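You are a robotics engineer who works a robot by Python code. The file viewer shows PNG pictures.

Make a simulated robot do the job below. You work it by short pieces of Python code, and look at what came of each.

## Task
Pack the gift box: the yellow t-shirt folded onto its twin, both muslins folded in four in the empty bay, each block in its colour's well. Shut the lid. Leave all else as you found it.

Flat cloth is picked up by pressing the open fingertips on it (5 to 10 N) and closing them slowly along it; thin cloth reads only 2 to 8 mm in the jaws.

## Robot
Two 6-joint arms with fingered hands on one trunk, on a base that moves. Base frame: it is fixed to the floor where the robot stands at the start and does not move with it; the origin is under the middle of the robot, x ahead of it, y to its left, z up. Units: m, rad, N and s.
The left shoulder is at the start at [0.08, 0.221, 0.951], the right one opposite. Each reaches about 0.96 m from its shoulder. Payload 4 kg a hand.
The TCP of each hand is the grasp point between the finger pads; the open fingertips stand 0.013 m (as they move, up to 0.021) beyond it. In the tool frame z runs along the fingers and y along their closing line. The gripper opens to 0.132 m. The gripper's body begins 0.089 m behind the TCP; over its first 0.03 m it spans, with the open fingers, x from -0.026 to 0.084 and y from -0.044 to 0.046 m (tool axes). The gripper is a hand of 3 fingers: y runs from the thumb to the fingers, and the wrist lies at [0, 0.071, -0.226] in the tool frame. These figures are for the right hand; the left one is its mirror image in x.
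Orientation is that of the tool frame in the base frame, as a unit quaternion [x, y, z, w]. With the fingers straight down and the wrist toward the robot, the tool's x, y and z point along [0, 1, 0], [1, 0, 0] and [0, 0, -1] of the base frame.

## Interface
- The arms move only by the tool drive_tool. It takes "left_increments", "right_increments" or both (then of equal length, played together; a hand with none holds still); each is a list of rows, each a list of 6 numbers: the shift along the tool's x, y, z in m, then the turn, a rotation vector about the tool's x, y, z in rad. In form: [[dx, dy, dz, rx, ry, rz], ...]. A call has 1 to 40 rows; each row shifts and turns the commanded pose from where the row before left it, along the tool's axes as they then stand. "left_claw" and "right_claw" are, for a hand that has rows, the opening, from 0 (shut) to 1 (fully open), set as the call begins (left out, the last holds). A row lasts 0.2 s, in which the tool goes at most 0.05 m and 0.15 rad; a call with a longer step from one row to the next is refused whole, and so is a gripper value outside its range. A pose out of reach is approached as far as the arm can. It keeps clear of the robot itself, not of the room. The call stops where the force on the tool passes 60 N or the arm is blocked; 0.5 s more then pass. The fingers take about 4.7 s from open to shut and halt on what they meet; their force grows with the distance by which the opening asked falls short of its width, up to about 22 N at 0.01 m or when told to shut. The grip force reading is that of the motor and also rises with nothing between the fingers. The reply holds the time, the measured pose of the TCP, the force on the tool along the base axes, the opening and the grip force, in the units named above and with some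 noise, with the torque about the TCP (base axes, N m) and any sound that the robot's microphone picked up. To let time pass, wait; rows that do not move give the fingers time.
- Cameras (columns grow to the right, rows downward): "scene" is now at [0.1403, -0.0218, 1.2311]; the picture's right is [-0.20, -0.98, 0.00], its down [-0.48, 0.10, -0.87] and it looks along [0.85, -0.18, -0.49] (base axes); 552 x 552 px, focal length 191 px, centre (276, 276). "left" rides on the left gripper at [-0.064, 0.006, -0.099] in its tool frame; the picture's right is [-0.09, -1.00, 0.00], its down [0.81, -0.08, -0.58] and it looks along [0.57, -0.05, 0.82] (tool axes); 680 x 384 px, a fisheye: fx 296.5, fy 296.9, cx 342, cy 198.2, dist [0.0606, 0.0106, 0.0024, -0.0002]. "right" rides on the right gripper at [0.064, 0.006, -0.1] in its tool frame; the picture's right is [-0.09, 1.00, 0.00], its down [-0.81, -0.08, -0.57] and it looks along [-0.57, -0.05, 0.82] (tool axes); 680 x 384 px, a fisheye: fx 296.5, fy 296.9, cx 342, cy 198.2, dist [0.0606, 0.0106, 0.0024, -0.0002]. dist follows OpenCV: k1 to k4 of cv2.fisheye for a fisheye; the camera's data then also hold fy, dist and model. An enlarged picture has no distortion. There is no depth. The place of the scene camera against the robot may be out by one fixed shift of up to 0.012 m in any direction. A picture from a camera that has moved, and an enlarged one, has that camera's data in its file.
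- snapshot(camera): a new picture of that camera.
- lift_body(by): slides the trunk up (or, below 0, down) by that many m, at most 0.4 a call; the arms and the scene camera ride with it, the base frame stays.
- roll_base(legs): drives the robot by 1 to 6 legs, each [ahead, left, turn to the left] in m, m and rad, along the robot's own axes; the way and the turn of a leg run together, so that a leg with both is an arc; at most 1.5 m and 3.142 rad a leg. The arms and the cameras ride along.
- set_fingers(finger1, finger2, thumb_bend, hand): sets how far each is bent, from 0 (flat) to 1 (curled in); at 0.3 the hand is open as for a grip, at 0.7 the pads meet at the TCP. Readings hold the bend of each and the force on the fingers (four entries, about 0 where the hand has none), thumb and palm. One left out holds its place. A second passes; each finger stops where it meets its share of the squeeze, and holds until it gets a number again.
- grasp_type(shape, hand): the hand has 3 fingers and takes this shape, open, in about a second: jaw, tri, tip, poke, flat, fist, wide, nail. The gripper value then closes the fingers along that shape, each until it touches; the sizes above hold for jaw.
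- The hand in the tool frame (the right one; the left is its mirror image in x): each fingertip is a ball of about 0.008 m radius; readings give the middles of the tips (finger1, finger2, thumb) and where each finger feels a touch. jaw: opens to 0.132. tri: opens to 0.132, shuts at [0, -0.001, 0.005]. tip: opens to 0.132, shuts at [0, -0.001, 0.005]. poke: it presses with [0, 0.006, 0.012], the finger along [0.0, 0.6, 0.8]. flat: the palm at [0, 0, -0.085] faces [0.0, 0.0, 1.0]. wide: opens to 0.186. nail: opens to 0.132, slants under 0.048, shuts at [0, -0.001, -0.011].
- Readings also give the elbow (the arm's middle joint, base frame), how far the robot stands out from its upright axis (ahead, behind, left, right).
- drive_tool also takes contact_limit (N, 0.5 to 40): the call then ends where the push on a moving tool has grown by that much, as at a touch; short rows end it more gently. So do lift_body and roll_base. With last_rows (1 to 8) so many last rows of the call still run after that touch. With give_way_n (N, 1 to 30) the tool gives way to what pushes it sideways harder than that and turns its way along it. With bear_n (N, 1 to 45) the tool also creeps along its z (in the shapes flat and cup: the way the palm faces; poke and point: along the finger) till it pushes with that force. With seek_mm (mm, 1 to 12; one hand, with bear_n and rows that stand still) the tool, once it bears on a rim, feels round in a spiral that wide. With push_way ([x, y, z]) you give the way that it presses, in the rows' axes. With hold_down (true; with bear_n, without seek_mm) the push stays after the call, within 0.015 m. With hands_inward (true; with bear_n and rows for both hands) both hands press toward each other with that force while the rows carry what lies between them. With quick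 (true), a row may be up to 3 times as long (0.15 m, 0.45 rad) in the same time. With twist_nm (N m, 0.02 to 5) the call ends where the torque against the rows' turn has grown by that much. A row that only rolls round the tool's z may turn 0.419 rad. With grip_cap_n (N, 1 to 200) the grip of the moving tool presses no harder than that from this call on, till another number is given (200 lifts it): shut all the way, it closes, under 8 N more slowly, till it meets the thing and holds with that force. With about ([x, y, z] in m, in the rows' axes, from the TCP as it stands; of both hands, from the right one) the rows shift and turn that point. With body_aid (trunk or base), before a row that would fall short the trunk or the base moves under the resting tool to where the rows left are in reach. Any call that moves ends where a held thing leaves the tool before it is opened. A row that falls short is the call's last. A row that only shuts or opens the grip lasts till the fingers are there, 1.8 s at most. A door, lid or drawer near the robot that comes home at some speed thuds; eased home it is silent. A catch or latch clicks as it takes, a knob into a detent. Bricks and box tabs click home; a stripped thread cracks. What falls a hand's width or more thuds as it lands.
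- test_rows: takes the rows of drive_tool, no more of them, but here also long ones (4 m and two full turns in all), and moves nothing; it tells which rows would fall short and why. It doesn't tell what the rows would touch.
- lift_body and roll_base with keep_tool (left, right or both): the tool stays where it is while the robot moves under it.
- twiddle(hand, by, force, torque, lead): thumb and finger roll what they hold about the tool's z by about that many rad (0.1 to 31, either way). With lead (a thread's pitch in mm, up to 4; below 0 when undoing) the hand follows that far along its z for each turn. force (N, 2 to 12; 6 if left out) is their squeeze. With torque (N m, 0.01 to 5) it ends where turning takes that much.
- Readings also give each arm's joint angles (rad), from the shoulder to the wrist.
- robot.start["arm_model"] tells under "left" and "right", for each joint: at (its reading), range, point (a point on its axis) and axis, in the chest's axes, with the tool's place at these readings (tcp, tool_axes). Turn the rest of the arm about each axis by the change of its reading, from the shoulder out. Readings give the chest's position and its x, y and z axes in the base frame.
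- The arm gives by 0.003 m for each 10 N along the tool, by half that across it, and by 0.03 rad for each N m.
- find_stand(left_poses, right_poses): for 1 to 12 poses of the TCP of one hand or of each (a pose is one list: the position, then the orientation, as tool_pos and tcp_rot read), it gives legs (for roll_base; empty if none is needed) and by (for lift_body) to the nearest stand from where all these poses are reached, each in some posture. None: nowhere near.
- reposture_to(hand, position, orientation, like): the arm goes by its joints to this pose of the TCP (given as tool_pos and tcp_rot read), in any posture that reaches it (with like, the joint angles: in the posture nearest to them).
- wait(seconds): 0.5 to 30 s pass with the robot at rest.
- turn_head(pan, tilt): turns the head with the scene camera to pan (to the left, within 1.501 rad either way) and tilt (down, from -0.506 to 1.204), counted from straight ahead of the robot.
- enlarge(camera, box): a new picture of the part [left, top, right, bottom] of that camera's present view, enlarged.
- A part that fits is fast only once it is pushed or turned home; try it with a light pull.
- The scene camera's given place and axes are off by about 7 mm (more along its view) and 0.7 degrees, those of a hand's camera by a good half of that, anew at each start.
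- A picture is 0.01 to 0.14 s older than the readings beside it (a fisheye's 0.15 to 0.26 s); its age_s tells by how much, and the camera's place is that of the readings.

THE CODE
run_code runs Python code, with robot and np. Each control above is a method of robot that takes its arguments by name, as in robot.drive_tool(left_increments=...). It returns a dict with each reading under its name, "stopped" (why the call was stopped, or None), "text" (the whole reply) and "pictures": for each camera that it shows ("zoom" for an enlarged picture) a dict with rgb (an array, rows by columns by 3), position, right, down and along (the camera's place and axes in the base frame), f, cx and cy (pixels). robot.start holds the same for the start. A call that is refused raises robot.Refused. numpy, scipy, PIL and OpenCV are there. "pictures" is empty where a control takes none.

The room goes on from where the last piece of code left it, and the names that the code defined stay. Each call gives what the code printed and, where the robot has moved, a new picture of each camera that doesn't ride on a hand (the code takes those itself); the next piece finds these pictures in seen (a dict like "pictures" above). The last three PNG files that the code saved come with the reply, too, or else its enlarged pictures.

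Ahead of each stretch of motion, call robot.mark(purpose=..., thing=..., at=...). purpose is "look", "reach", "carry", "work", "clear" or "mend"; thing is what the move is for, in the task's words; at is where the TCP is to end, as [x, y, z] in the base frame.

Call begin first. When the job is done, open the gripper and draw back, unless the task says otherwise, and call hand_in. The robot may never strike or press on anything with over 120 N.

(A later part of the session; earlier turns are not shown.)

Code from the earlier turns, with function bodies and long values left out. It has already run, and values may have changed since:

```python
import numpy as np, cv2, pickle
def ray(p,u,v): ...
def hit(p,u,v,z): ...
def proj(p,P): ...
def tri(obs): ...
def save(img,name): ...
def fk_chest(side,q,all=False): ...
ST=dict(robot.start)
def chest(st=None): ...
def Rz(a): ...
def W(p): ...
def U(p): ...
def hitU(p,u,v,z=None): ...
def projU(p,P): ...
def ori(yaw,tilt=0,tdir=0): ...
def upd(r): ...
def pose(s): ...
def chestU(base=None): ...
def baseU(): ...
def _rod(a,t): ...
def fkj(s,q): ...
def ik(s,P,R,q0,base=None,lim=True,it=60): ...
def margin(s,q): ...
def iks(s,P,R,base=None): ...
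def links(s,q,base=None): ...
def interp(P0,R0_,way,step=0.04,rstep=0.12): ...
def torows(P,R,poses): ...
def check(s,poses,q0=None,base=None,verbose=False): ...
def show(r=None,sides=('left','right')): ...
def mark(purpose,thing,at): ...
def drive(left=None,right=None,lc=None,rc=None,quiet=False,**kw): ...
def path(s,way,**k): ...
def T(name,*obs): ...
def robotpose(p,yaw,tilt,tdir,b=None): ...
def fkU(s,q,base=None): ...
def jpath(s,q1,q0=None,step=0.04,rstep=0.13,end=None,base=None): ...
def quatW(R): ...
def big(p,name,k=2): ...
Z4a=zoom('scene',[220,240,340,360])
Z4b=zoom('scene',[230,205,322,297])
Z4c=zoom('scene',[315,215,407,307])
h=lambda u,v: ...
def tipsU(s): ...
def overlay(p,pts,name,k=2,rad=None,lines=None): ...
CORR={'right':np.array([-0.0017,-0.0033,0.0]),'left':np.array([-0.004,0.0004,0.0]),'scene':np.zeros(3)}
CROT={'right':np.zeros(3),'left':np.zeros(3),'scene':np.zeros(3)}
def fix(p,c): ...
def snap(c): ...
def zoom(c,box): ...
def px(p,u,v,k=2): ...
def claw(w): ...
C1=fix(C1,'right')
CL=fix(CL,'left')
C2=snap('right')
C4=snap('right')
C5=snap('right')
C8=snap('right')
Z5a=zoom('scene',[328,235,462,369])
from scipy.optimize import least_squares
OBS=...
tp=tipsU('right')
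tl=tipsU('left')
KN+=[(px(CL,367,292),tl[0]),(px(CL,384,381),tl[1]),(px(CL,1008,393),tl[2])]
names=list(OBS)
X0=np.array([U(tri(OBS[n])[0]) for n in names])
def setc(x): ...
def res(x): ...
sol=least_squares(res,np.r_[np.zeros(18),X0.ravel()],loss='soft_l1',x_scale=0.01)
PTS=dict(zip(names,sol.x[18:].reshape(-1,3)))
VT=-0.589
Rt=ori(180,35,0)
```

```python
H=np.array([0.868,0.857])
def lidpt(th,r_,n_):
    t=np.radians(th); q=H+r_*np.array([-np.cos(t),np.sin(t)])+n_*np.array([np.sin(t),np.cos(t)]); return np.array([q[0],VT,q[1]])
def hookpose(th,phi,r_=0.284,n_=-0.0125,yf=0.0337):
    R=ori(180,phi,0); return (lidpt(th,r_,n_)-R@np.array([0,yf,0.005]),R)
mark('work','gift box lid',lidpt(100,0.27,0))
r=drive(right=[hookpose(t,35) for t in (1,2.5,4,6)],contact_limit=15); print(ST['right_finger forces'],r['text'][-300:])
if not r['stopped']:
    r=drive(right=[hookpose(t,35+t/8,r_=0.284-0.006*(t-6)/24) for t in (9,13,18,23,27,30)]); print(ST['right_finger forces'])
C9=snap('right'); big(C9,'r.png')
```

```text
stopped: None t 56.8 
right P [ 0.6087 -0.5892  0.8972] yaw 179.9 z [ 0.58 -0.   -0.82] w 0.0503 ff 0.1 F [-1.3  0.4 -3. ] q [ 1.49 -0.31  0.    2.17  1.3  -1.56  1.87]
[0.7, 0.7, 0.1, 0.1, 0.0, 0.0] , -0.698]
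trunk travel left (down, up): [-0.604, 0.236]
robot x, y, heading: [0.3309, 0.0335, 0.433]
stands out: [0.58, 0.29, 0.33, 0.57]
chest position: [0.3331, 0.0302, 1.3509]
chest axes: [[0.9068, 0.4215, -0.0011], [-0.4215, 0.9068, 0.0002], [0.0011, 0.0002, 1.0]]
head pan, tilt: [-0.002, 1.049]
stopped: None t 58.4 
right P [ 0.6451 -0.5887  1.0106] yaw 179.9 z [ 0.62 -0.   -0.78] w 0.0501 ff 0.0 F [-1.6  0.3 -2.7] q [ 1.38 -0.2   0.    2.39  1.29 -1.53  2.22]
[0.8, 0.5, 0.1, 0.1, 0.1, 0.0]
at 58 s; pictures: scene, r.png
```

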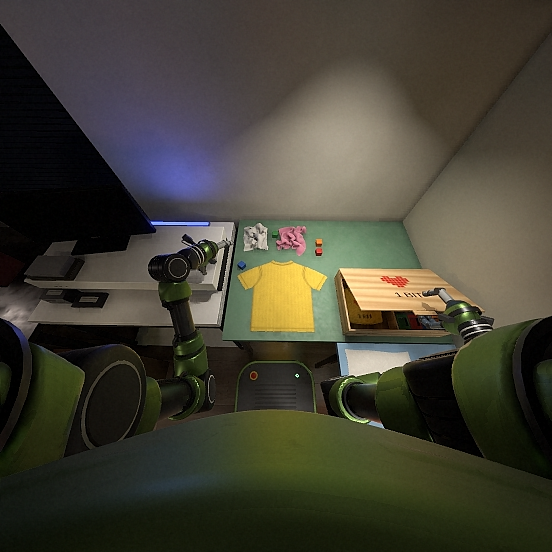

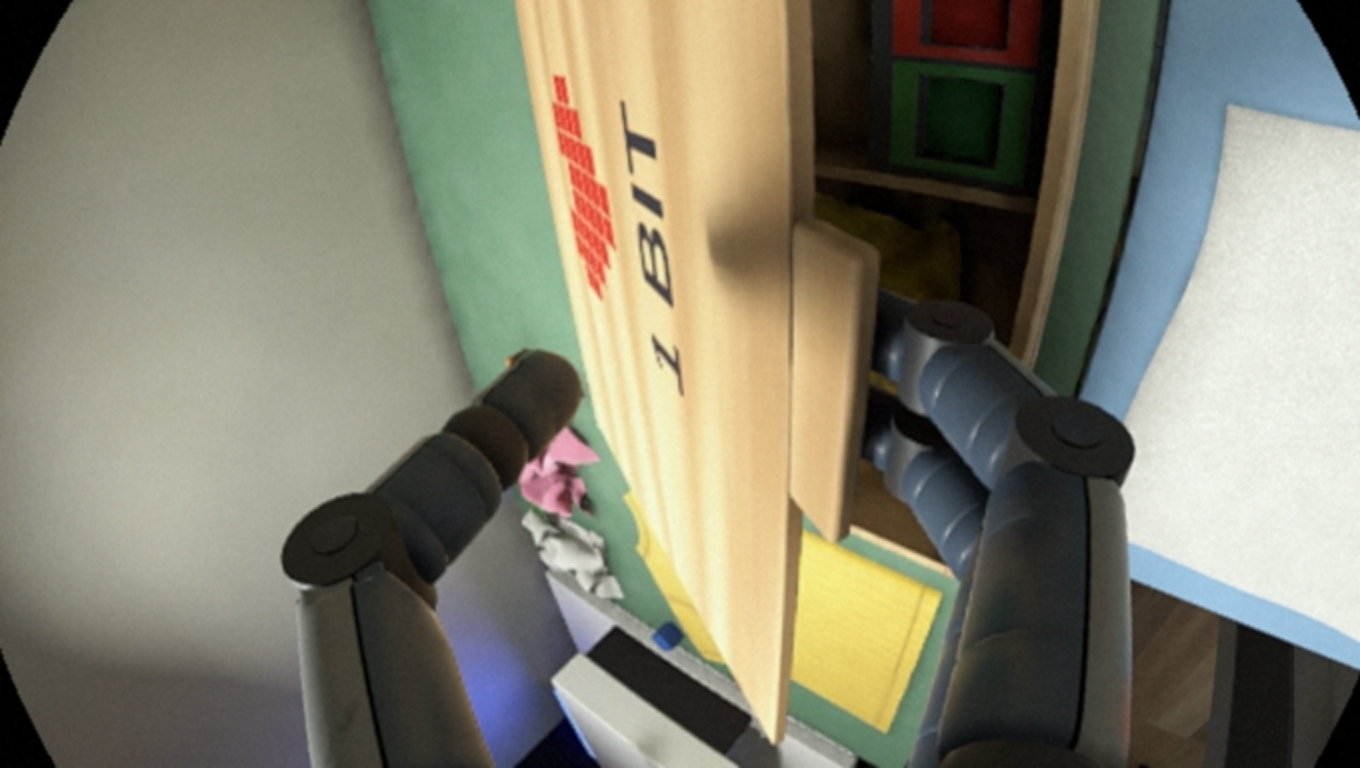

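```python
ths=[34,39,45,52,59,66,73,80,86,91,95,97]
def f_(t,xs,ys): return float(np.interp(t,xs,ys))
ps=[hookpose(t,f_(t,[30,60,97],[39,33,20]),r_=f_(t,[30,60,97],[0.278,0.27,0.256]),yf=f_(t,[30,59],[0.0337,0.0205])) for t in ths]
print(check('right',ps))
r=drive(right=ps,rc=claw(0.024)); print(ST['right_finger forces'],ST['right_fingertips'])
C10=snap('right'); big(C10,'r.png')
```

```text
{'err': np.float64(0.0002), 'margin': np.float64(0.11), 'dq': np.float64(0.1), 'elbow_z': np.float64(0.97), 'q': array([ 0.62,  0.54,  0.  ,  2.01,  0.52, -1.59,  2.81])}
stopped: None t 62.0 
right P [ 0.9039 -0.588   1.1249] yaw -179.8 z [ 0.34 -0.   -0.94] w 0.0232 ff 0.1 F [-1.   0.1 -0.5] q [ 0.62  0.54  0.    2.03  0.53 -1.6   2.82]
[0.0, 0.0, 0.0, 0.0, 0.2, 0.0] [[0.012, 0.0205, 0.0047], [-0.0114, 0.0199, 0.0063], [-0.0004, -0.0216, 0.004]]
at 62 s; pictures: scene, r.png
```

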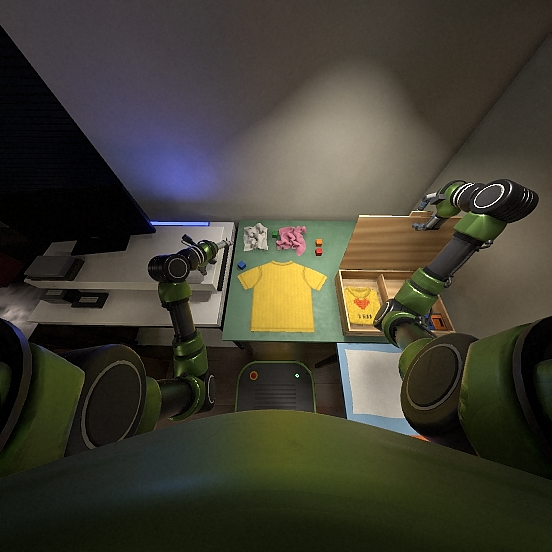

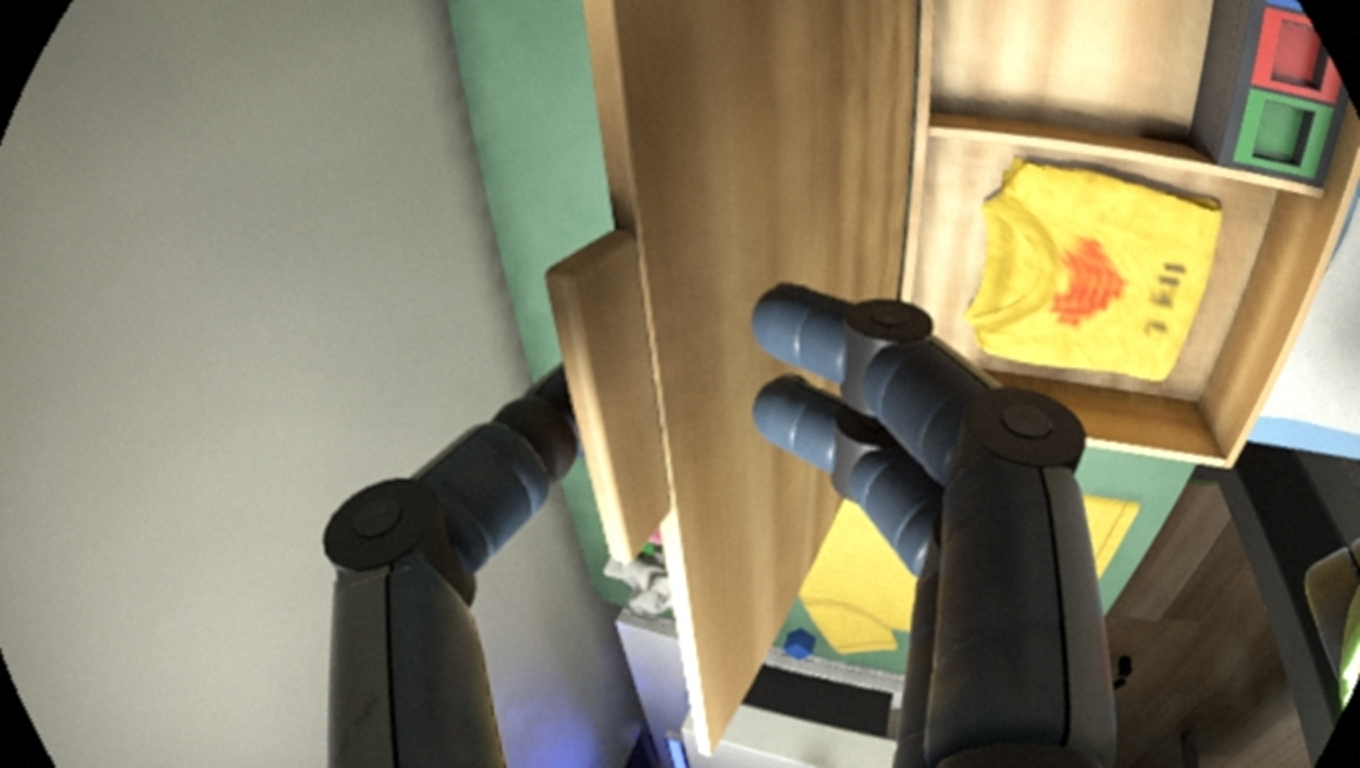

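```python
P,R=pose('right')
r=drive(right=path('right',[(P+[0.026,0,-0.006],None,6)]),rc=claw(0.075)); print(ST['right_finger forces'],tipsU('right'), r['text'][-200:])
C11=snap('right'); big(C11,'r.png')
```

```text
stopped: None t 63.6 
right P [ 0.9297 -0.5879  1.1193] yaw -179.7 z [ 0.34  0.   -0.94] w 0.075 ff 0.0 F [-0.8  0.5  0.1] q [ 0.59  0.56  0.    1.95  0.5  -1.55  2.81]
[0.0, 0.0, 0.0, 0.0, 0.0, 0.0] [[ 0.8897 -0.6007  1.0985]
 [ 0.8892 -0.5758  1.0992]
 [ 0.975  -0.588   1.1311]] 
stands out: [0.67, 0.29, 0.33, 0.57]
chest position: [0.3347, 0.0302, 1.3509]
chest axes: [[0.9068, 0.4215, -0.0022], [-0.4215, 0.9068, 0.0007], [0.0023, 0.0003, 1.0]]
head pan, tilt: [-0.002, 1.049]
at 64 s; pictures: scene, r.png
```

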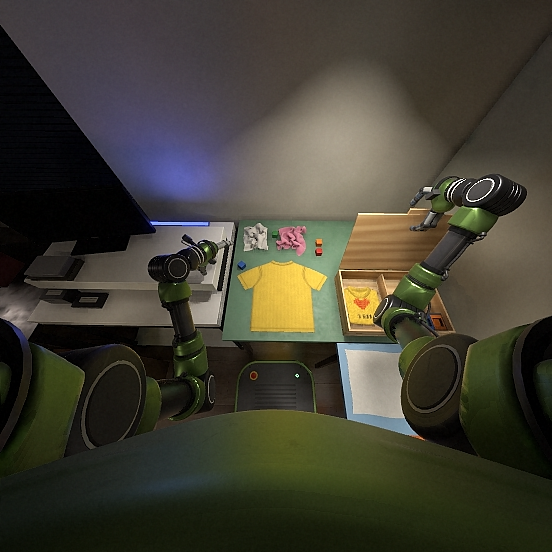

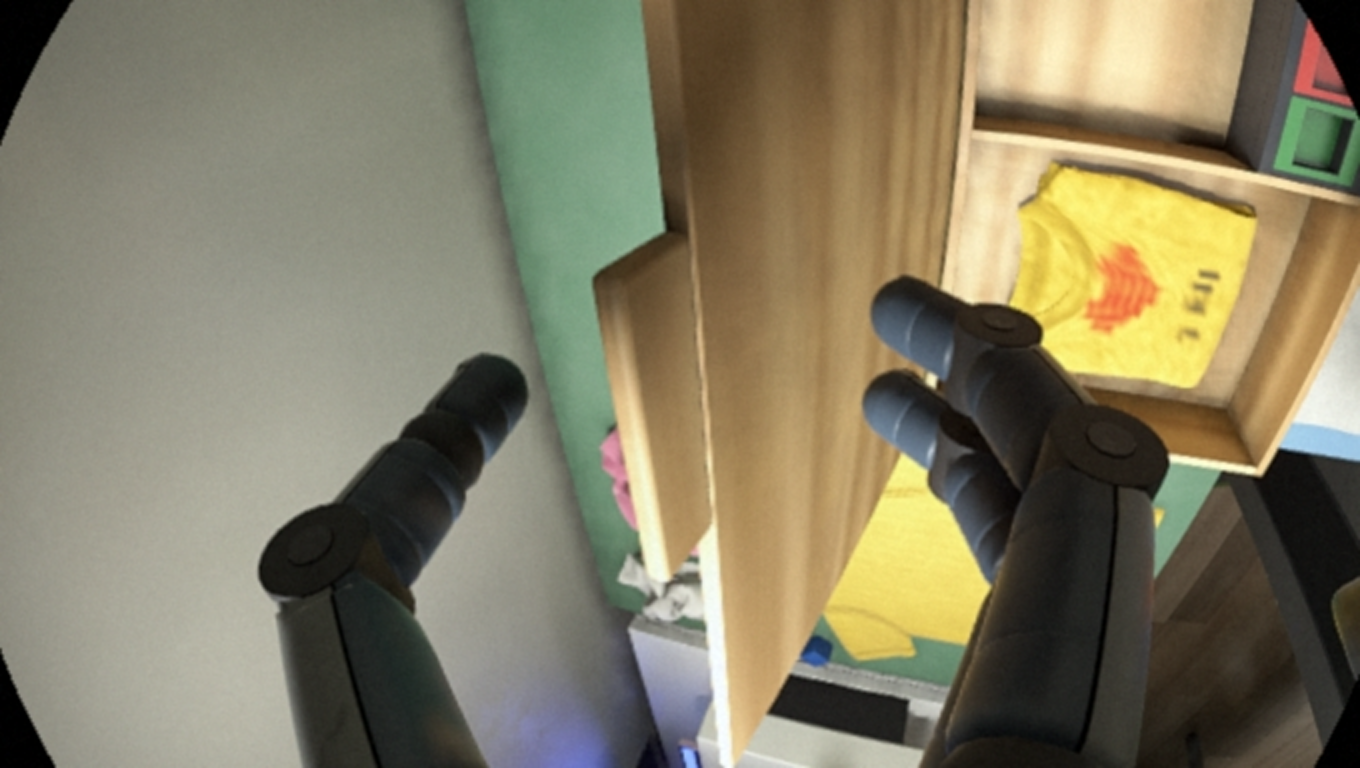

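```python
P,R=pose('right')
Pm=np.array([0.72,-0.50,1.03]); Rm=ori(-150,20,-10)
mark('clear','gift box lid',Pm)
ps=path('right',[(P+[-0.003,0,0.025],ori(180,25,0),1),(P+[-0.02,0,0.04],ori(180,30,0),1),(P+[-0.10,0.01,0.03],ori(-175,30,0),2),(Pm,Rm)]); print(check('right',ps))
for p_,r_ in ps[:5]: print((p_+r_@[0,-0.047,0.004]).round(3))
r=drive(right=ps,rc=claw(0.075))
C12=snap('right'); big(C12,'r.png')
```

```text
{'err': np.float64(0.0), 'margin': np.float64(0.06), 'dq': np.float64(0.11), 'elbow_z': np.float64(0.98), 'q': array([ 0.8 , -0.02,  0.  ,  2.5 ,  0.88, -1.79,  2.27])}
[ 0.971 -0.588  1.161]
[ 0.952 -0.588  1.179]
[ 0.912 -0.581  1.174]
[ 0.872 -0.574  1.169]
[ 0.851 -0.554  1.143]
stopped: None t 66.1 
right P [ 0.7203 -0.499   1.0292] yaw -148.5 z [ 0.34 -0.06 -0.94] w 0.0752 ff 0.0 F [-0.6 -0.3 -0.2] q [ 0.8  -0.03  0.    2.51  0.88 -1.79  2.27]
at 66 s; pictures: scene, r.png
```

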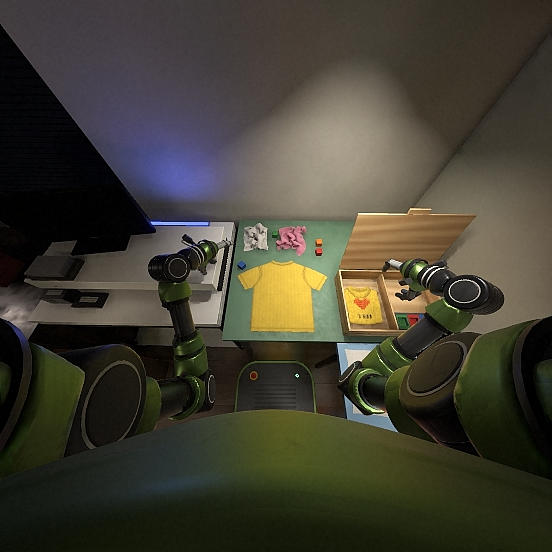

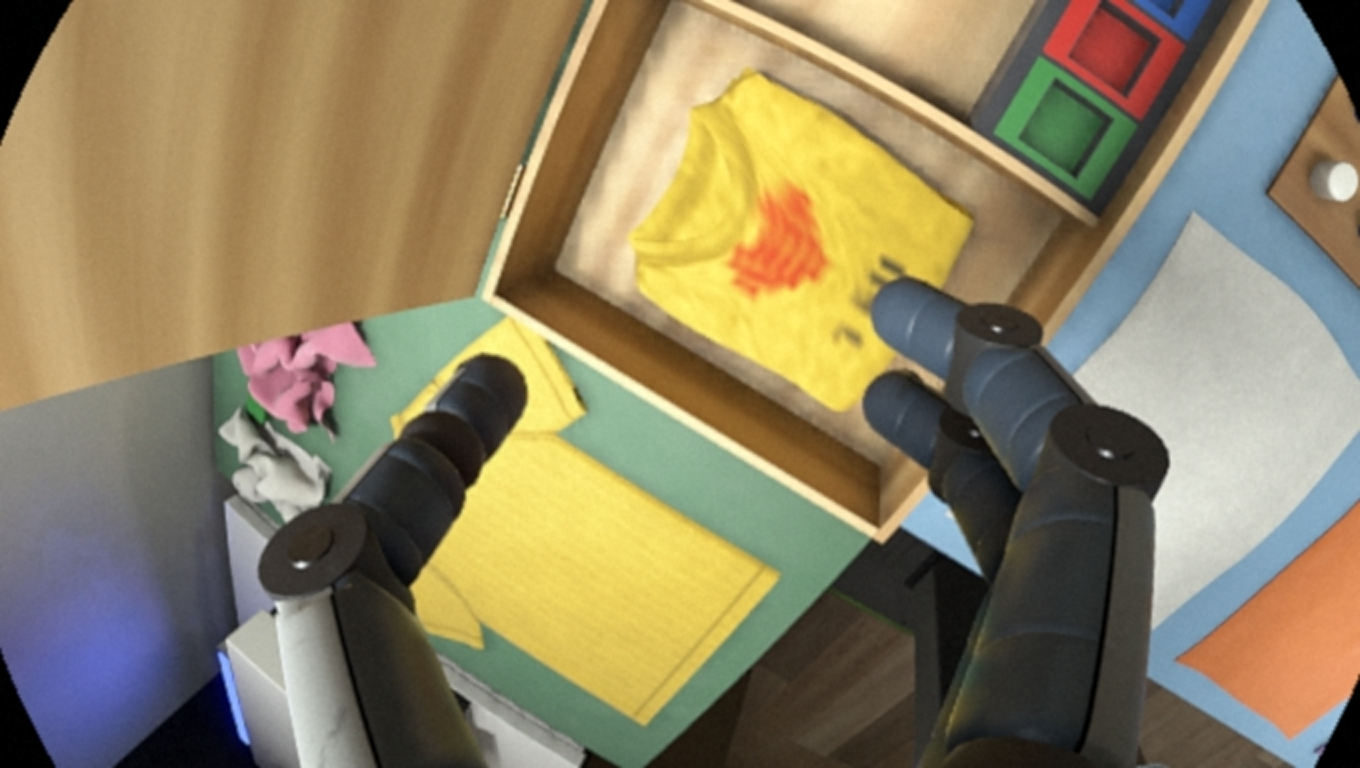

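```python
Z7=zoom('scene',[332,255,424,347]); Z7b=zoom('right',[280,10,520,230])
C10=fix(C10,'right');C11=fix(C11,'right')
```

```text
at 66 s; pictures: 088_zoom.png, 089_zoom.png
```

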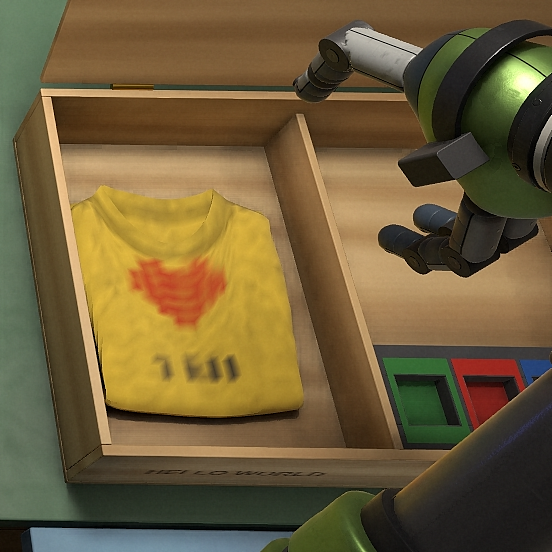

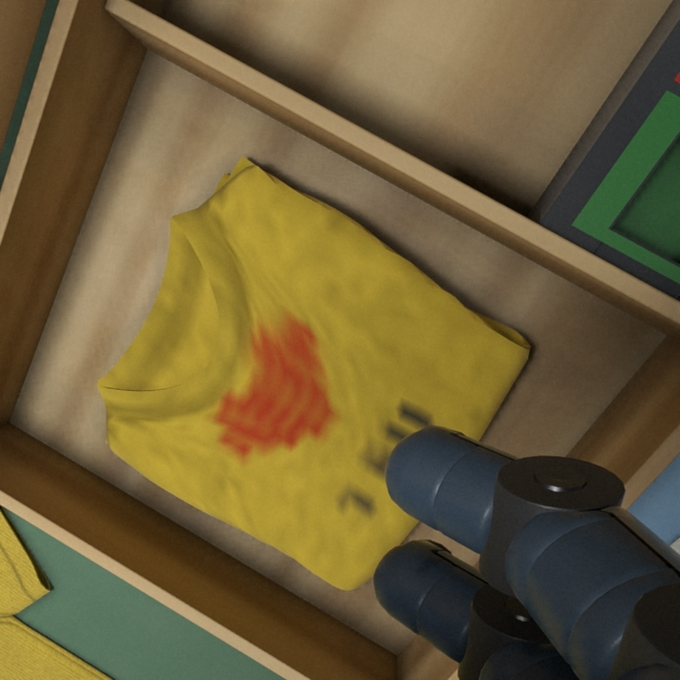

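```python
T('twin colL',(Z7,103,185),px(C12,631,238)); T('twin colR',(Z7,215,189),px(C12,693,108),px(C10,984,203))
T('twin farR',(Z7,268,220),px(C12,751,70),px(C10,1018,159)); T('twin nearR',(Z7,303,405),px(C12,973,218),px(C10,1221,208)); T('twin nearL',(Z7,107,405),px(C12,840,410),px(C10,1163,380))
T('heart tip',(Z7,186,326),px(C12,827,268))
T('rim FL',(Z7,103,447),px(C12,881,543),px(C10,1233,468)); T('rim BL',(Z7,42,90),px(C12,483,297))
T('div front',(Z7,399,448),px(C12,1094,219),px(C10,1318,191)); T('div back',(Z7,300,114),px(C10,930,131),px(C11,974,135))
T('floor BR',(Z7,262,146),px(C12,672,0)); T('floor BL',px(C12,555,268),px(C12,555,268),(Z7,48,144))
T('green well BL',(Z7,384,359),px(C12,994,133),px(C10,1234,161)); T('green well BR',(Z7,448,359),px(C12,1042,56),px(C10,1250,88))
T('green hole BL',(Z7,394,374),px(C12,1019,135)); T('green hole BR',(Z7,446,375),px(C12,1056,79))
S5=snap('scene')
T('lid TL',px(C11,727,768),(S5,357.5,212.5))
```

```text
twin colL [ 0.8145 -0.4476  0.8001] [0.0011 0.0011]
twin colR [ 0.8137 -0.5351  0.7964] [0.001  0.001  0.0014]
twin farR [ 0.7923 -0.5692  0.7938] [0.0027 0.0017 0.001 ]
twin nearR [ 0.6466 -0.5572  0.798 ] [0.0004 0.0006 0.0007]
twin nearL [ 0.6473 -0.4192  0.7986] [0.0019 0.0024 0.0012]
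heart tip [ 0.7031 -0.4893  0.7959] [0.0014 0.0014]
rim FL [ 0.5983 -0.3898  0.8621] [0.0034 0.0004 0.0032]
rim BL [ 0.8658 -0.3918  0.8575] [0. 0.]
div front [ 0.6057 -0.5892  0.8404] [0.0018 0.0011 0.0008]
div back [ 0.8556 -0.5908  0.8404] [0.0011 0.0002 0.001 ]
floor BR [ 0.8571 -0.5861  0.7872] [0.0006 0.0006]
floor BL [ 0.8493 -0.4084  0.8068] [0.0007 0.0007 0.0015]
green well BL [ 0.6671 -0.5968  0.8388] [0.0004 0.0007 0.0004]
green well BR [ 0.6669 -0.6401  0.8388] [0.0001 0.0002 0.0001]
green hole BL [ 0.657  -0.6026  0.836 ] [0.0004 0.0004]
green hole BR [ 0.6557 -0.6345  0.8395] [0.0001 0.0001]
lid TL [ 0.9297 -0.3869  1.1257] [0.0024 0.0024]
at 66 s; pictures: none, as the robot has not moved
```

```python
ZP=0.797
GL=np.array([0.845,0.039,ZP]); GR=np.array([0.632,-0.015,ZP])
RL=ori(120); RR=ori(-90)
def pad(ps,n): return ps+[ps[-1]]*(n-len(ps))
def resample(s,way,n):
    ps=[pose(s)]+interp(*pose(s),way,step=0.004,rstep=0.012)
    idx=np.round(np.linspace(0,len(ps)-1,n+1)).astype(int)[1:]
    return [ps[i] for i in idx]
pl=resample('left',[((0.84,0.045,0.96),ori(123,14,0)),(GL+[0,0,0.035],RL)],16)
pr=resample('right',[((0.68,-0.33,0.96),ori(-130,12,0)),((0.64,-0.08,0.87),ori(-95,3,0)),(GR+[0,0,0.035],RR)],16)
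print(check('left',pl),check('right',pr))
pl2=pl+interp(*pl[-1],[(GL,RL,1),((0.85,-0.06,0.89),ori(95,5,0),5),((0.846,-0.165,0.81),ori(65,5,0),5)])
pr2=pr+interp(*pr[-1],[(GR,RR,1),((0.632,-0.06,0.845),ori(-90,10,90),5),((0.632,-0.118,0.81),ori(-90,25,90),5)])
print(check('left',pl2),check('right',pr2))
print(robot.test_rows(left_increments=torows(*pose('left'),pl2),right_increments=torows(*pose('right'),pr2))['text'])
def armdist(ql,qr):
    out=[]
    for s,q in(('left',ql),('right',qr)):
        Lk=links(s,q); P,R=fkU(s,q); sg=1 if s=='right' else -1
        pts=[(Lk[3]+(Lk[5]-Lk[3])*t,0.05) for t in np.linspace(0,0.85,7)]+[(Lk[5],0.07),(Lk[6],0.05),(P+R@[0,0.005,-0.125],0.048),(P+R@[sg*0.066,0.006,-0.105],0.022),(P+R@[0,0.055,-0.04],0.025),(P+R@[0,-0.055,-0.04],0.018),(P,0.02)]
        out.append(pts)
    return min((round(float(np.linalg.norm(a-b)-ra-rb),3),i,j) for i,(a,ra) in enumerate(out[0]) for j,(b,rb) in enumerate(out[1]))
def check2(pl,pr,ql=None,qr=None,base=None):
    ql=np.array(ST['left_joint angles'] if ql is None else ql); qr=np.array(ST['right_joint angles'] if qr is None else qr); o=[]
    n=max(len(pl),len(pr))
    for a,b in zip(pad(pl,n),pad(pr,n)):
        ql,_=ik('left',*a,ql); qr,_=ik('right',*b,qr); o.append(armdist(ql,qr))
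    return min(o),int(np.argmin([x[0] for x in o]))
print(check2(pl2,pr2))
```

```text
{'err': np.float64(0.0002), 'margin': np.float64(0.21), 'dq': np.float64(0.06), 'elbow_z': np.float64(0.97), 'q': array([-0.03,  0.12,  0.  ,  1.78,  0.58, -1.5 ,  2.2 ])} {'err': np.float64(0.0135), 'margin': np.float64(0.0), 'dq': np.float64(0.14), 'elbow_z': np.float64(0.97), 'q': array([-0.8 , -0.08,  0.  ,  2.01,  0.47, -1.4 ,  2.42])}
{'err': np.float64(0.0002), 'margin': np.float64(0.21), 'dq': np.float64(0.1), 'elbow_z': np.float64(0.97), 'q': array([-0.44,  0.36,  0.  ,  1.39,  0.67, -1.66,  1.63])} {'err': np.float64(0.0135), 'margin': np.float64(0.0), 'dq': np.float64(0.14), 'elbow_z': np.float64(0.97), 'q': array([-0.22, -0.37,  0.  ,  2.04,  1.11, -1.41,  1.76])}
right hand would fall short: row 3, 4, 5 (row 3: joint 3 at its end (1 is at the shoulder); short by 0.033 m and 0.07 rad; another posture of the arm reaches the last pose; with body_aid the robot looks for a place from which the rows are in reach)
left fingertips at the last pose, as now bent (base frame): [[0.851, 0.275, 0.809], [0.827, 0.275, 0.807], [0.838, 0.126, 0.804]]
right fingertips at the last pose, as now bent (base frame): [[0.651, 0.124, 0.785], [0.629, 0.113, 0.786], [0.606, 0.193, 0.826]]
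((0.041, 3, 9), 15)
at 66 s; pictures: scene
```

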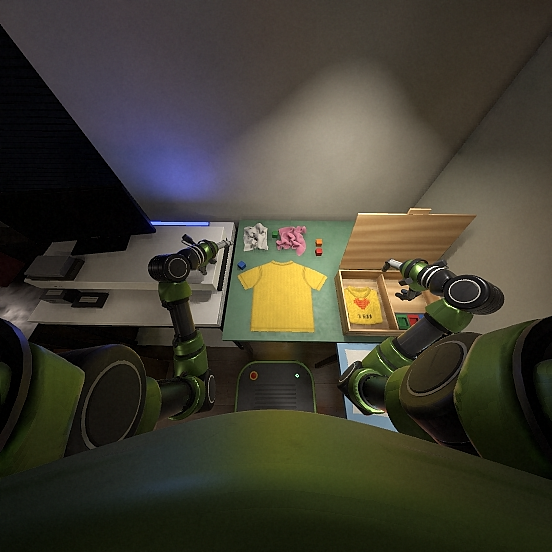

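```python
pr=resample('right',[((0.745,-0.40,0.98),ori(-135,12,0)),((0.72,-0.25,0.90),ori(-115,5,0)),((0.645,-0.07,0.85),ori(-95,1,0)),(GR+[0,0,0.03],RR)],16)
pl=resample('left',[((0.84,0.04,0.97),ori(123,14,0)),(GL+[0,0,0.03],RL)],16)
print(check('left',pl),check('right',pr),check2(pl,pr))
print(max(np.linalg.norm(np.array(x[:3])) for x in torows(*pose('right'),pr)))
mark('reach','yellow t-shirt',GL)
r=drive(left=pl,right=pr,lc=claw(0.034),rc=claw(0.028),grip_cap_n=200)
CL=snap('left'); CR=snap('right'); overlay(CL,tipsU('left'),'l.png',rad=0.008); overlay(CR,tipsU('right'),'r.png',rad=0.008)
print(ST['left_fingertips'],ST['right_fingertips'])
```

```text
{'err': np.float64(0.0), 'margin': np.float64(0.21), 'dq': np.float64(0.06), 'elbow_z': np.float64(0.97), 'q': array([-0.03,  0.11,  0.  ,  1.77,  0.58, -1.49,  2.19])} {'err': np.float64(0.0), 'margin': np.float64(0.07), 'dq': np.float64(0.11), 'elbow_z': np.float64(0.97), 'q': array([-0.8 , -0.09,  0.  ,  1.99,  0.47, -1.39,  2.41])} ((0.042, 3, 9), 15)
0.035964084301617724
stopped: None t 70.6 
left P [0.8442 0.0396 0.8268] yaw 120.0 z [-0. -0. -1.] w 0.0342 ff 0.0 F [0.2 0.8 0.7] q [-0.03  0.11  0.    1.78  0.59 -1.49  2.19]
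right P [ 0.6317 -0.0159  0.8266] yaw -90.3 z [-0.  0. -1.] w 0.0279 ff 0.0 F [ 0.   0.1 -0.1] q [-0.8  -0.09  0.    2.    0.47 -1.39  2.42]
[[-0.0124, 0.0247, 0.0054], [0.0111, 0.0249, 0.0051], [0.0007, -0.0261, 0.0038]] [[0.0118, 0.0222, 0.005], [-0.0123, 0.0226, 0.0047], [0.0002, -0.0233, 0.0048]]
at 71 s; pictures: scene, l.png, r.png
```

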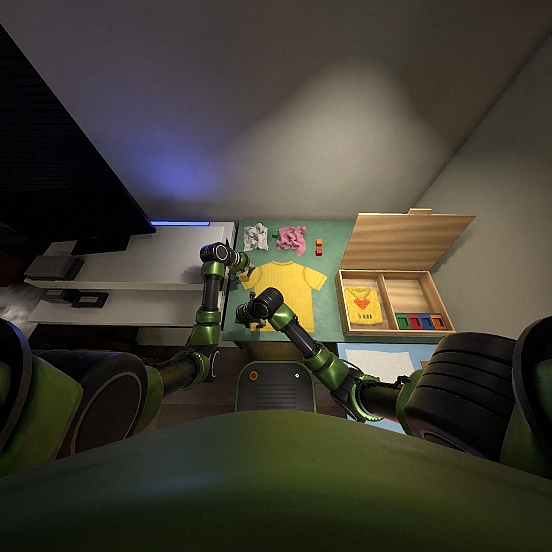

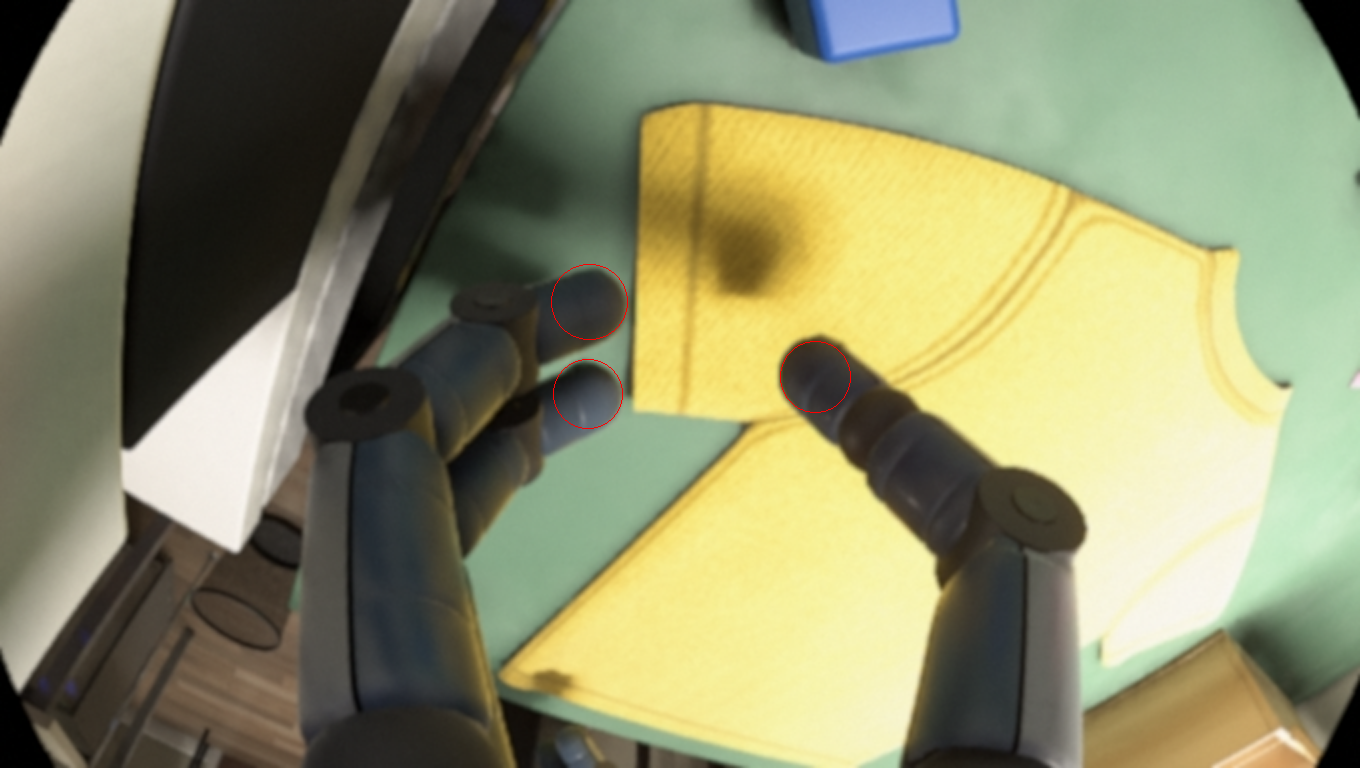

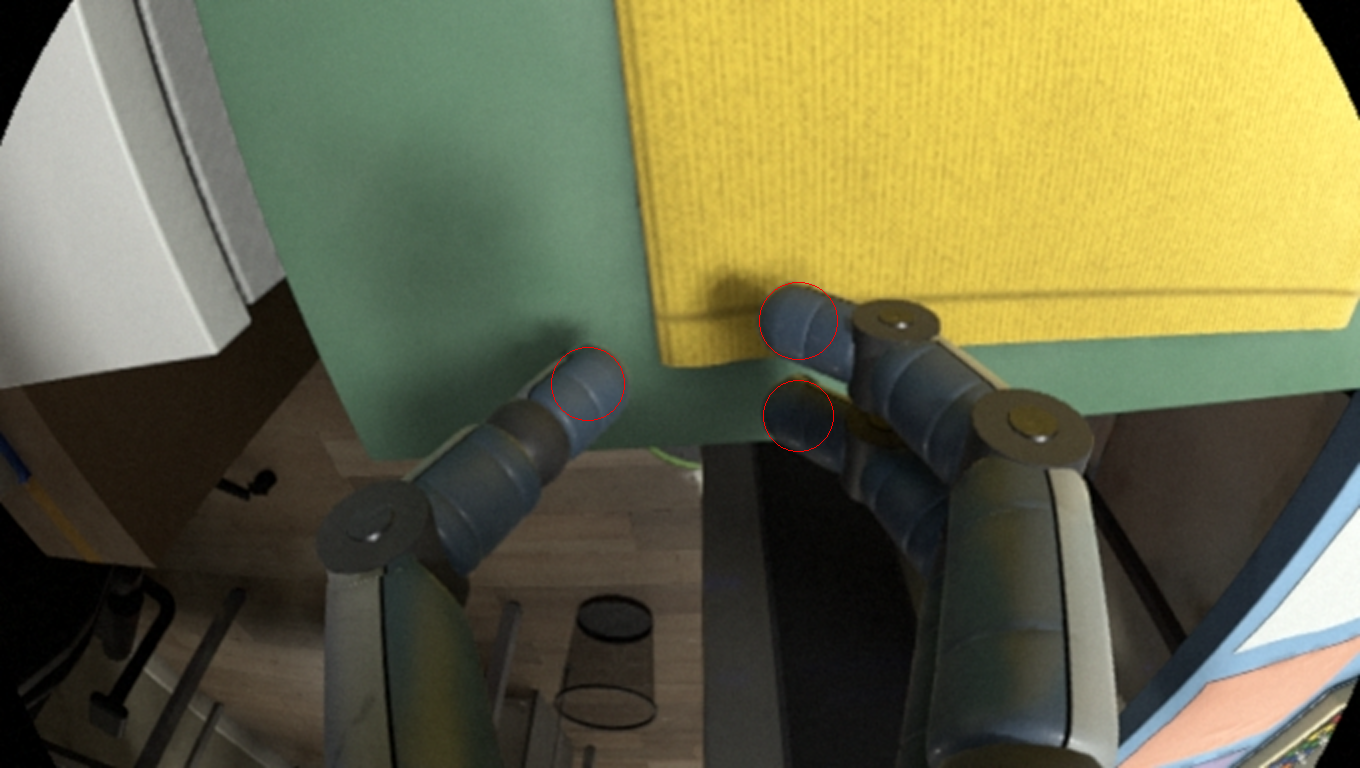

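```python
Z8=zoom('scene',[372,258,464,350])
print('cuff',hitU(*px(CL,641,117),0.781),hitU(*px(CL,633,410),0.781),'hem',hitU(*px(CR,664,365),0.781),hitU(*px(CR,640,200),0.781))
print(tipsU('left'),tipsU('right'))
r=drive(left=path('left',[(GL+[0,0,0.003],RL,2)]),right=path('right',[(GR+[0,0,0.003],RR,2)]))
r=drive(left=[pose('left')]*4,right=[pose('right')]*4,bear_n=6)
print(ST['left_finger forces'],ST['right_finger forces']); print(r['text'][:400])
```

```text
cuff [0.8734 0.0776 0.781 ] [0.7967 0.0303 0.781 ] hem [ 0.6097 -0.0051  0.781 ] [ 0.6594 -0.0046  0.781 ]
[[0.8426 0.0671 0.8213]
 [0.8221 0.0556 0.8217]
 [0.8567 0.0166 0.8231]] [[ 0.6434 -0.0381  0.8215]
 [ 0.6193 -0.0384  0.8219]
 [ 0.632   0.0074  0.8218]]
stopped: None t 71.4 
left P [0.8451 0.0392 0.8001] yaw 120.0 z [-0.  0. -1.] w 0.0342 ff 0.0 F [0.4 0.6 1. ] q [-0.04  0.1   0.    1.71  0.58 -1.43  2.15]
right P [ 0.6323 -0.0153  0.7997] yaw -89.8 z [ 0. -0. -1.] w 0.0279 ff 0.1 F [ 0.  -0.1  0.3] q [-0.8  -0.1   0.    1.94  0.48 -1.32  2.37]
stopped: None t 72.6 
left P [0.8444 0.0387 0.7962] yaw 120.0 z [-0.  0. -1.] w 0.0342 ff 0.1 F [0.8 0.5 1.7] q [-0.04  0.1   0.    1.7   0.58 -1.42  2.14]
right P [ 0.6321 -0.0153  0.7953] yaw -89.8 z [ 0. -0. -1.] w 0.0281 ff 0.0 F [ 0.2 -0.8  6.5] q [-0.8  -0.11  0.    1.92  0.48 -1.31  2.37]
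[0.0, 0.1, 0.0, 0.0, 0.0, 0.0] [0.0, 0.0, 0.0, 0.0, 0.1, 0.1]
time_s: 72.6
left_tool_pos: [0.7523, 0.3854, 0.7962]
left_tcp_rot: [-0.458, 0.889, 0.002, -0.001]
left_wrist_force: [0.5, 0.8, 1.7]
left_mean force: [0.39, 0.43, 1.34]
left_ft_torque: [-0.15, 0.04, -0.03]
left_width: 0.0342
left_finger_force: 0.1
left_shape: jaw
left_bend: [0.6, 0.6, 0.6]
left_finger forces: [0.0, 0.1, 0.0, 0.0, 0.0, 0.0]
left_fingertips: [[-0.0124, 0.0247, 0.0054], [0.0111, 0.024
at 73 s; pictures: scene, 097_zoom.png
```

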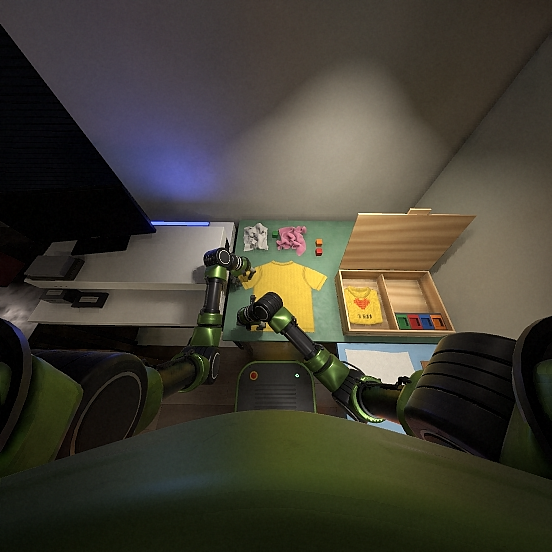

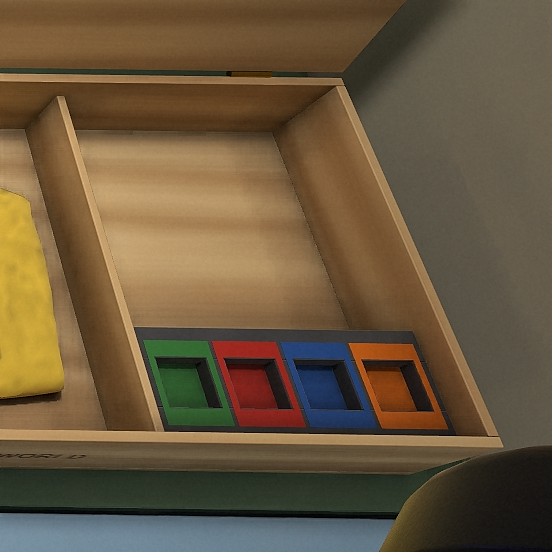

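```python
Z8=fix(Z8,'scene')
mark('work','yellow t-shirt',GL)
r=drive(left=[pose('left')]*5,bear_n=7); print(ST.get('left_mean force'))
show(None)
r=drive(left=[pose('left')]*8,right=[pose('right')]*8,lc=0,rc=0,bear_n=7)
print(ST['left_finger forces'],ST['right_finger forces'],ST['left_fingertips'],ST['right_fingertips'])
CL=snap('left'); CR=snap('right'); big(CL,'l.png'); big(CR,'r.png')
```

```text
stopped: None t 73.8 
left P [0.845  0.0384 0.7951] yaw 119.9 z [ 0.  0. -1.] w 0.0346 ff 0.0 F [0.1 0.5 5.7] q [-0.04  0.1   0.    1.7   0.59 -1.41  2.14]
[0.04, 0.17, 4.52]
left P [0.845  0.0384 0.7951] yaw 119.9 z [ 0.  0. -1.] w 0.0346 ff 0.0 F [0.1 0.5 5.7] q [-0.04  0.1   0.    1.7   0.59 -1.41  2.14]
right P [ 0.6321 -0.0151  0.7955] yaw -89.8 z [ 0. -0. -1.] w 0.0279 ff 0.0 F [ 0.5 -0.2  7.2] q [-0.8  -0.1   0.    1.92  0.48 -1.31  2.37]
stopped: None t 77.6 
left P [0.8455 0.0385 0.795 ] yaw 119.9 z [-0.  0. -1.] w 0.0 ff 22.0 F [-0.3  0.5  7. ] q [-0.04  0.1   0.    1.7   0.58 -1.41  2.14]
right P [ 0.6322 -0.0149  0.7955] yaw -89.8 z [ 0.  0. -1.] w 0.0 ff 21.9 F [ 0.4 -0.2  6. ] q [-0.8  -0.11  0.    1.92  0.48 -1.3   2.37]
[0.0, 0.0, 0.0, 0.0, 0.1, 0.0] [0.0, 0.0, 0.0, 0.1, 0.0, 0.1] [[-0.0115, 0.0032, 0.0046], [0.0126, 0.0045, 0.0052], [0.0002, -0.0084, 0.003]] [[0.013, 0.0043, 0.0056], [-0.0117, 0.0072, 0.0061], [-0.0006, -0.0038, 0.0042]]
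at 78 s; pictures: scene, l.png, r.png
```

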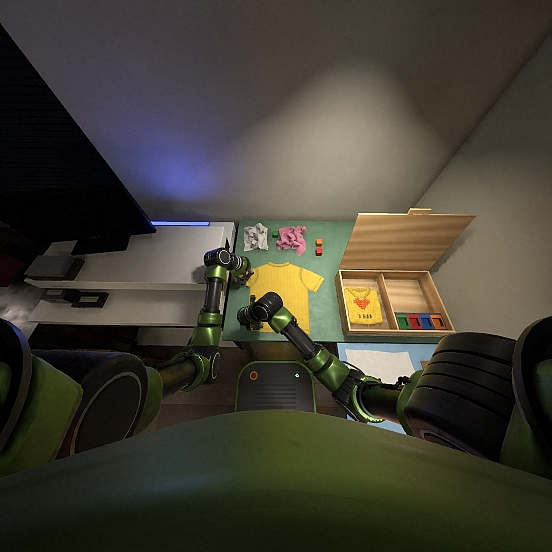

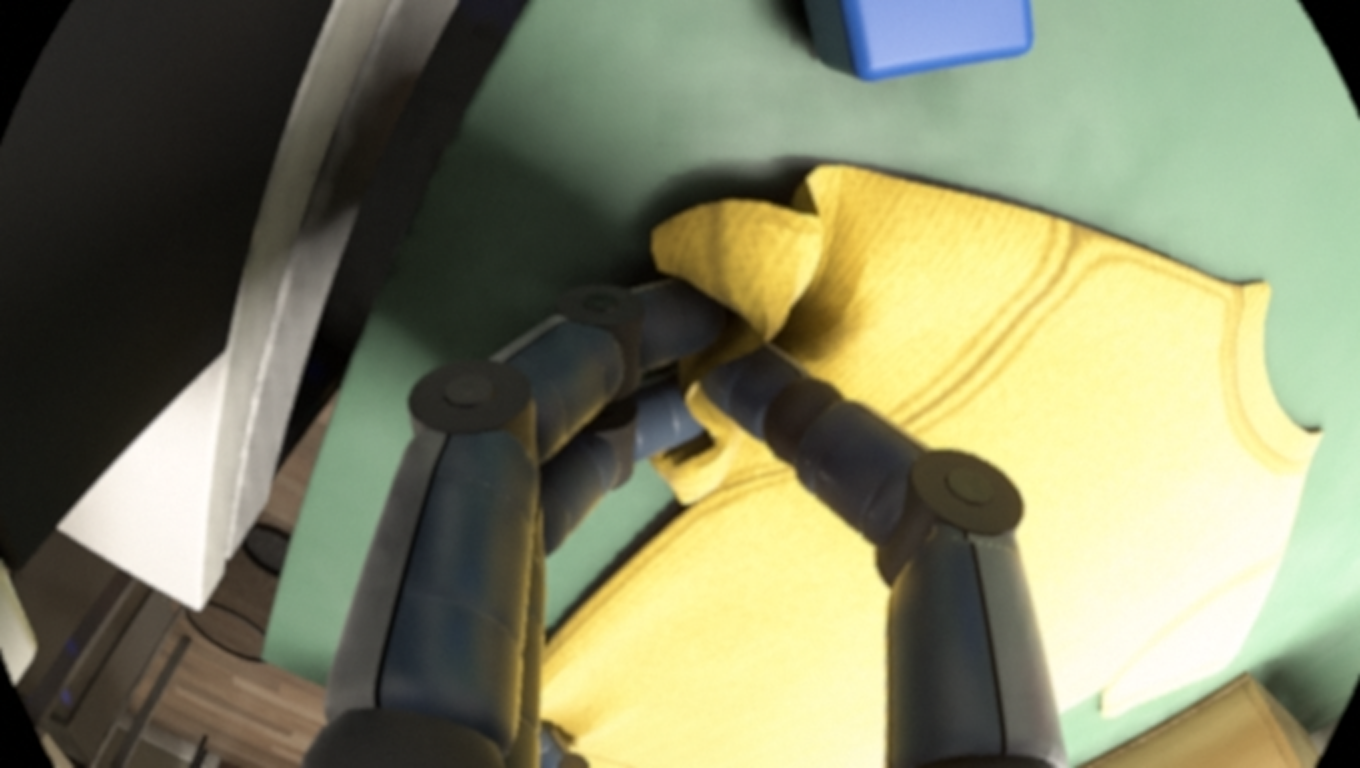

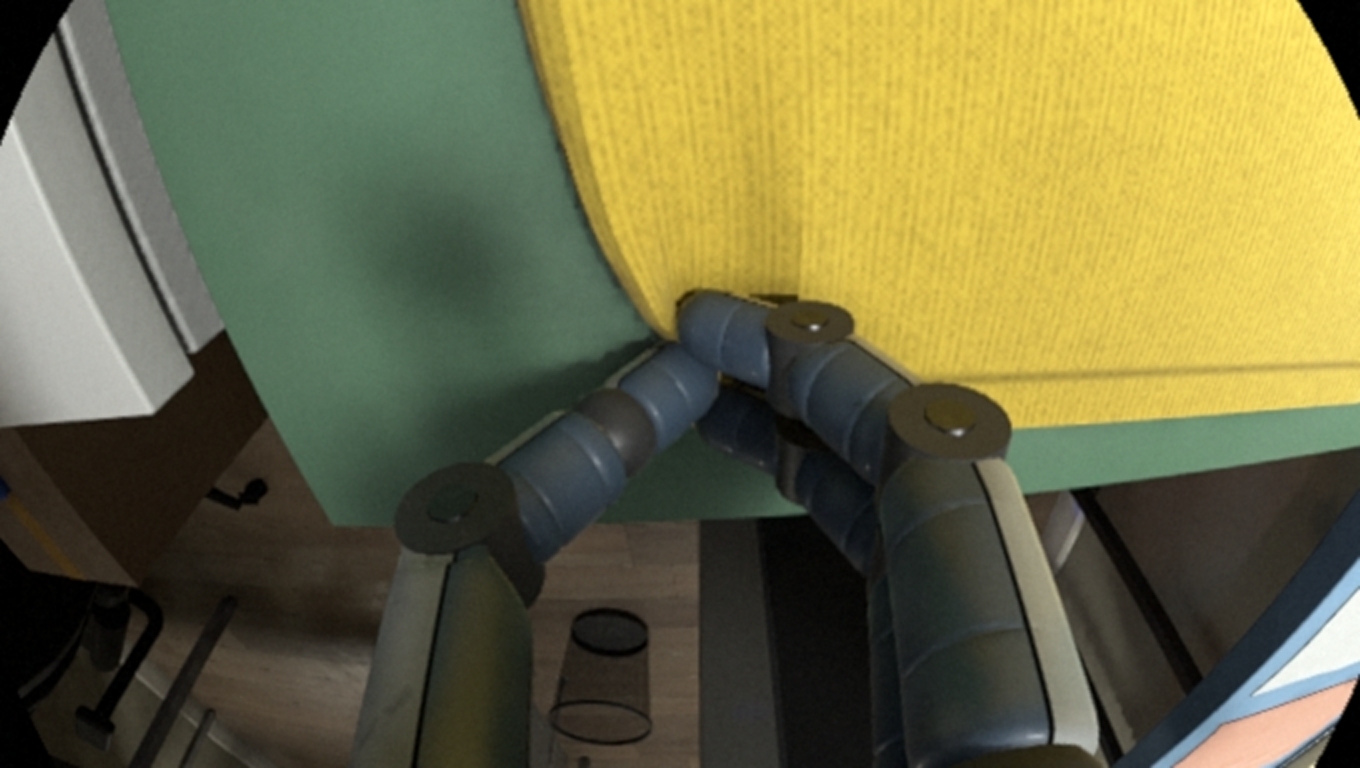

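```python
PL,_=pose('left'); PR,_=pose('right')
r=drive(left=path('left',[(PL+[0,-0.002,0.012],None,1),(PL+[0,-0.02,0.045],ori(117),2)]),right=path('right',[(PR+[0,-0.001,0.01],None,1),(PR+[0,-0.01,0.028],None,2)]))
CL=snap('left'); CR=snap('right'); big(CL,'l.png'); big(CR,'r.png')
Z9=zoom('scene',[225,235,345,355]); save(Z9['rgb'],'z.png')
```

```text
stopped: None t 78.7 
left P [0.8447 0.0189 0.8372] yaw 117.3 z [-0.  0. -1.] w 0.0 ff 21.5 F [-0.   0.9 -0.1] q [-0.08  0.13  0.    1.79  0.58 -1.52  2.21]
right P [ 0.6319 -0.0256  0.8208] yaw -89.8 z [ 0.  0. -1.] w 0.0 ff 22.3 F [-0.1 -0.2 -0.2] q [-0.78 -0.12  0.    2.01  0.48 -1.38  2.38]
at 79 s; pictures: scene, l.png, r.png, z.png
```

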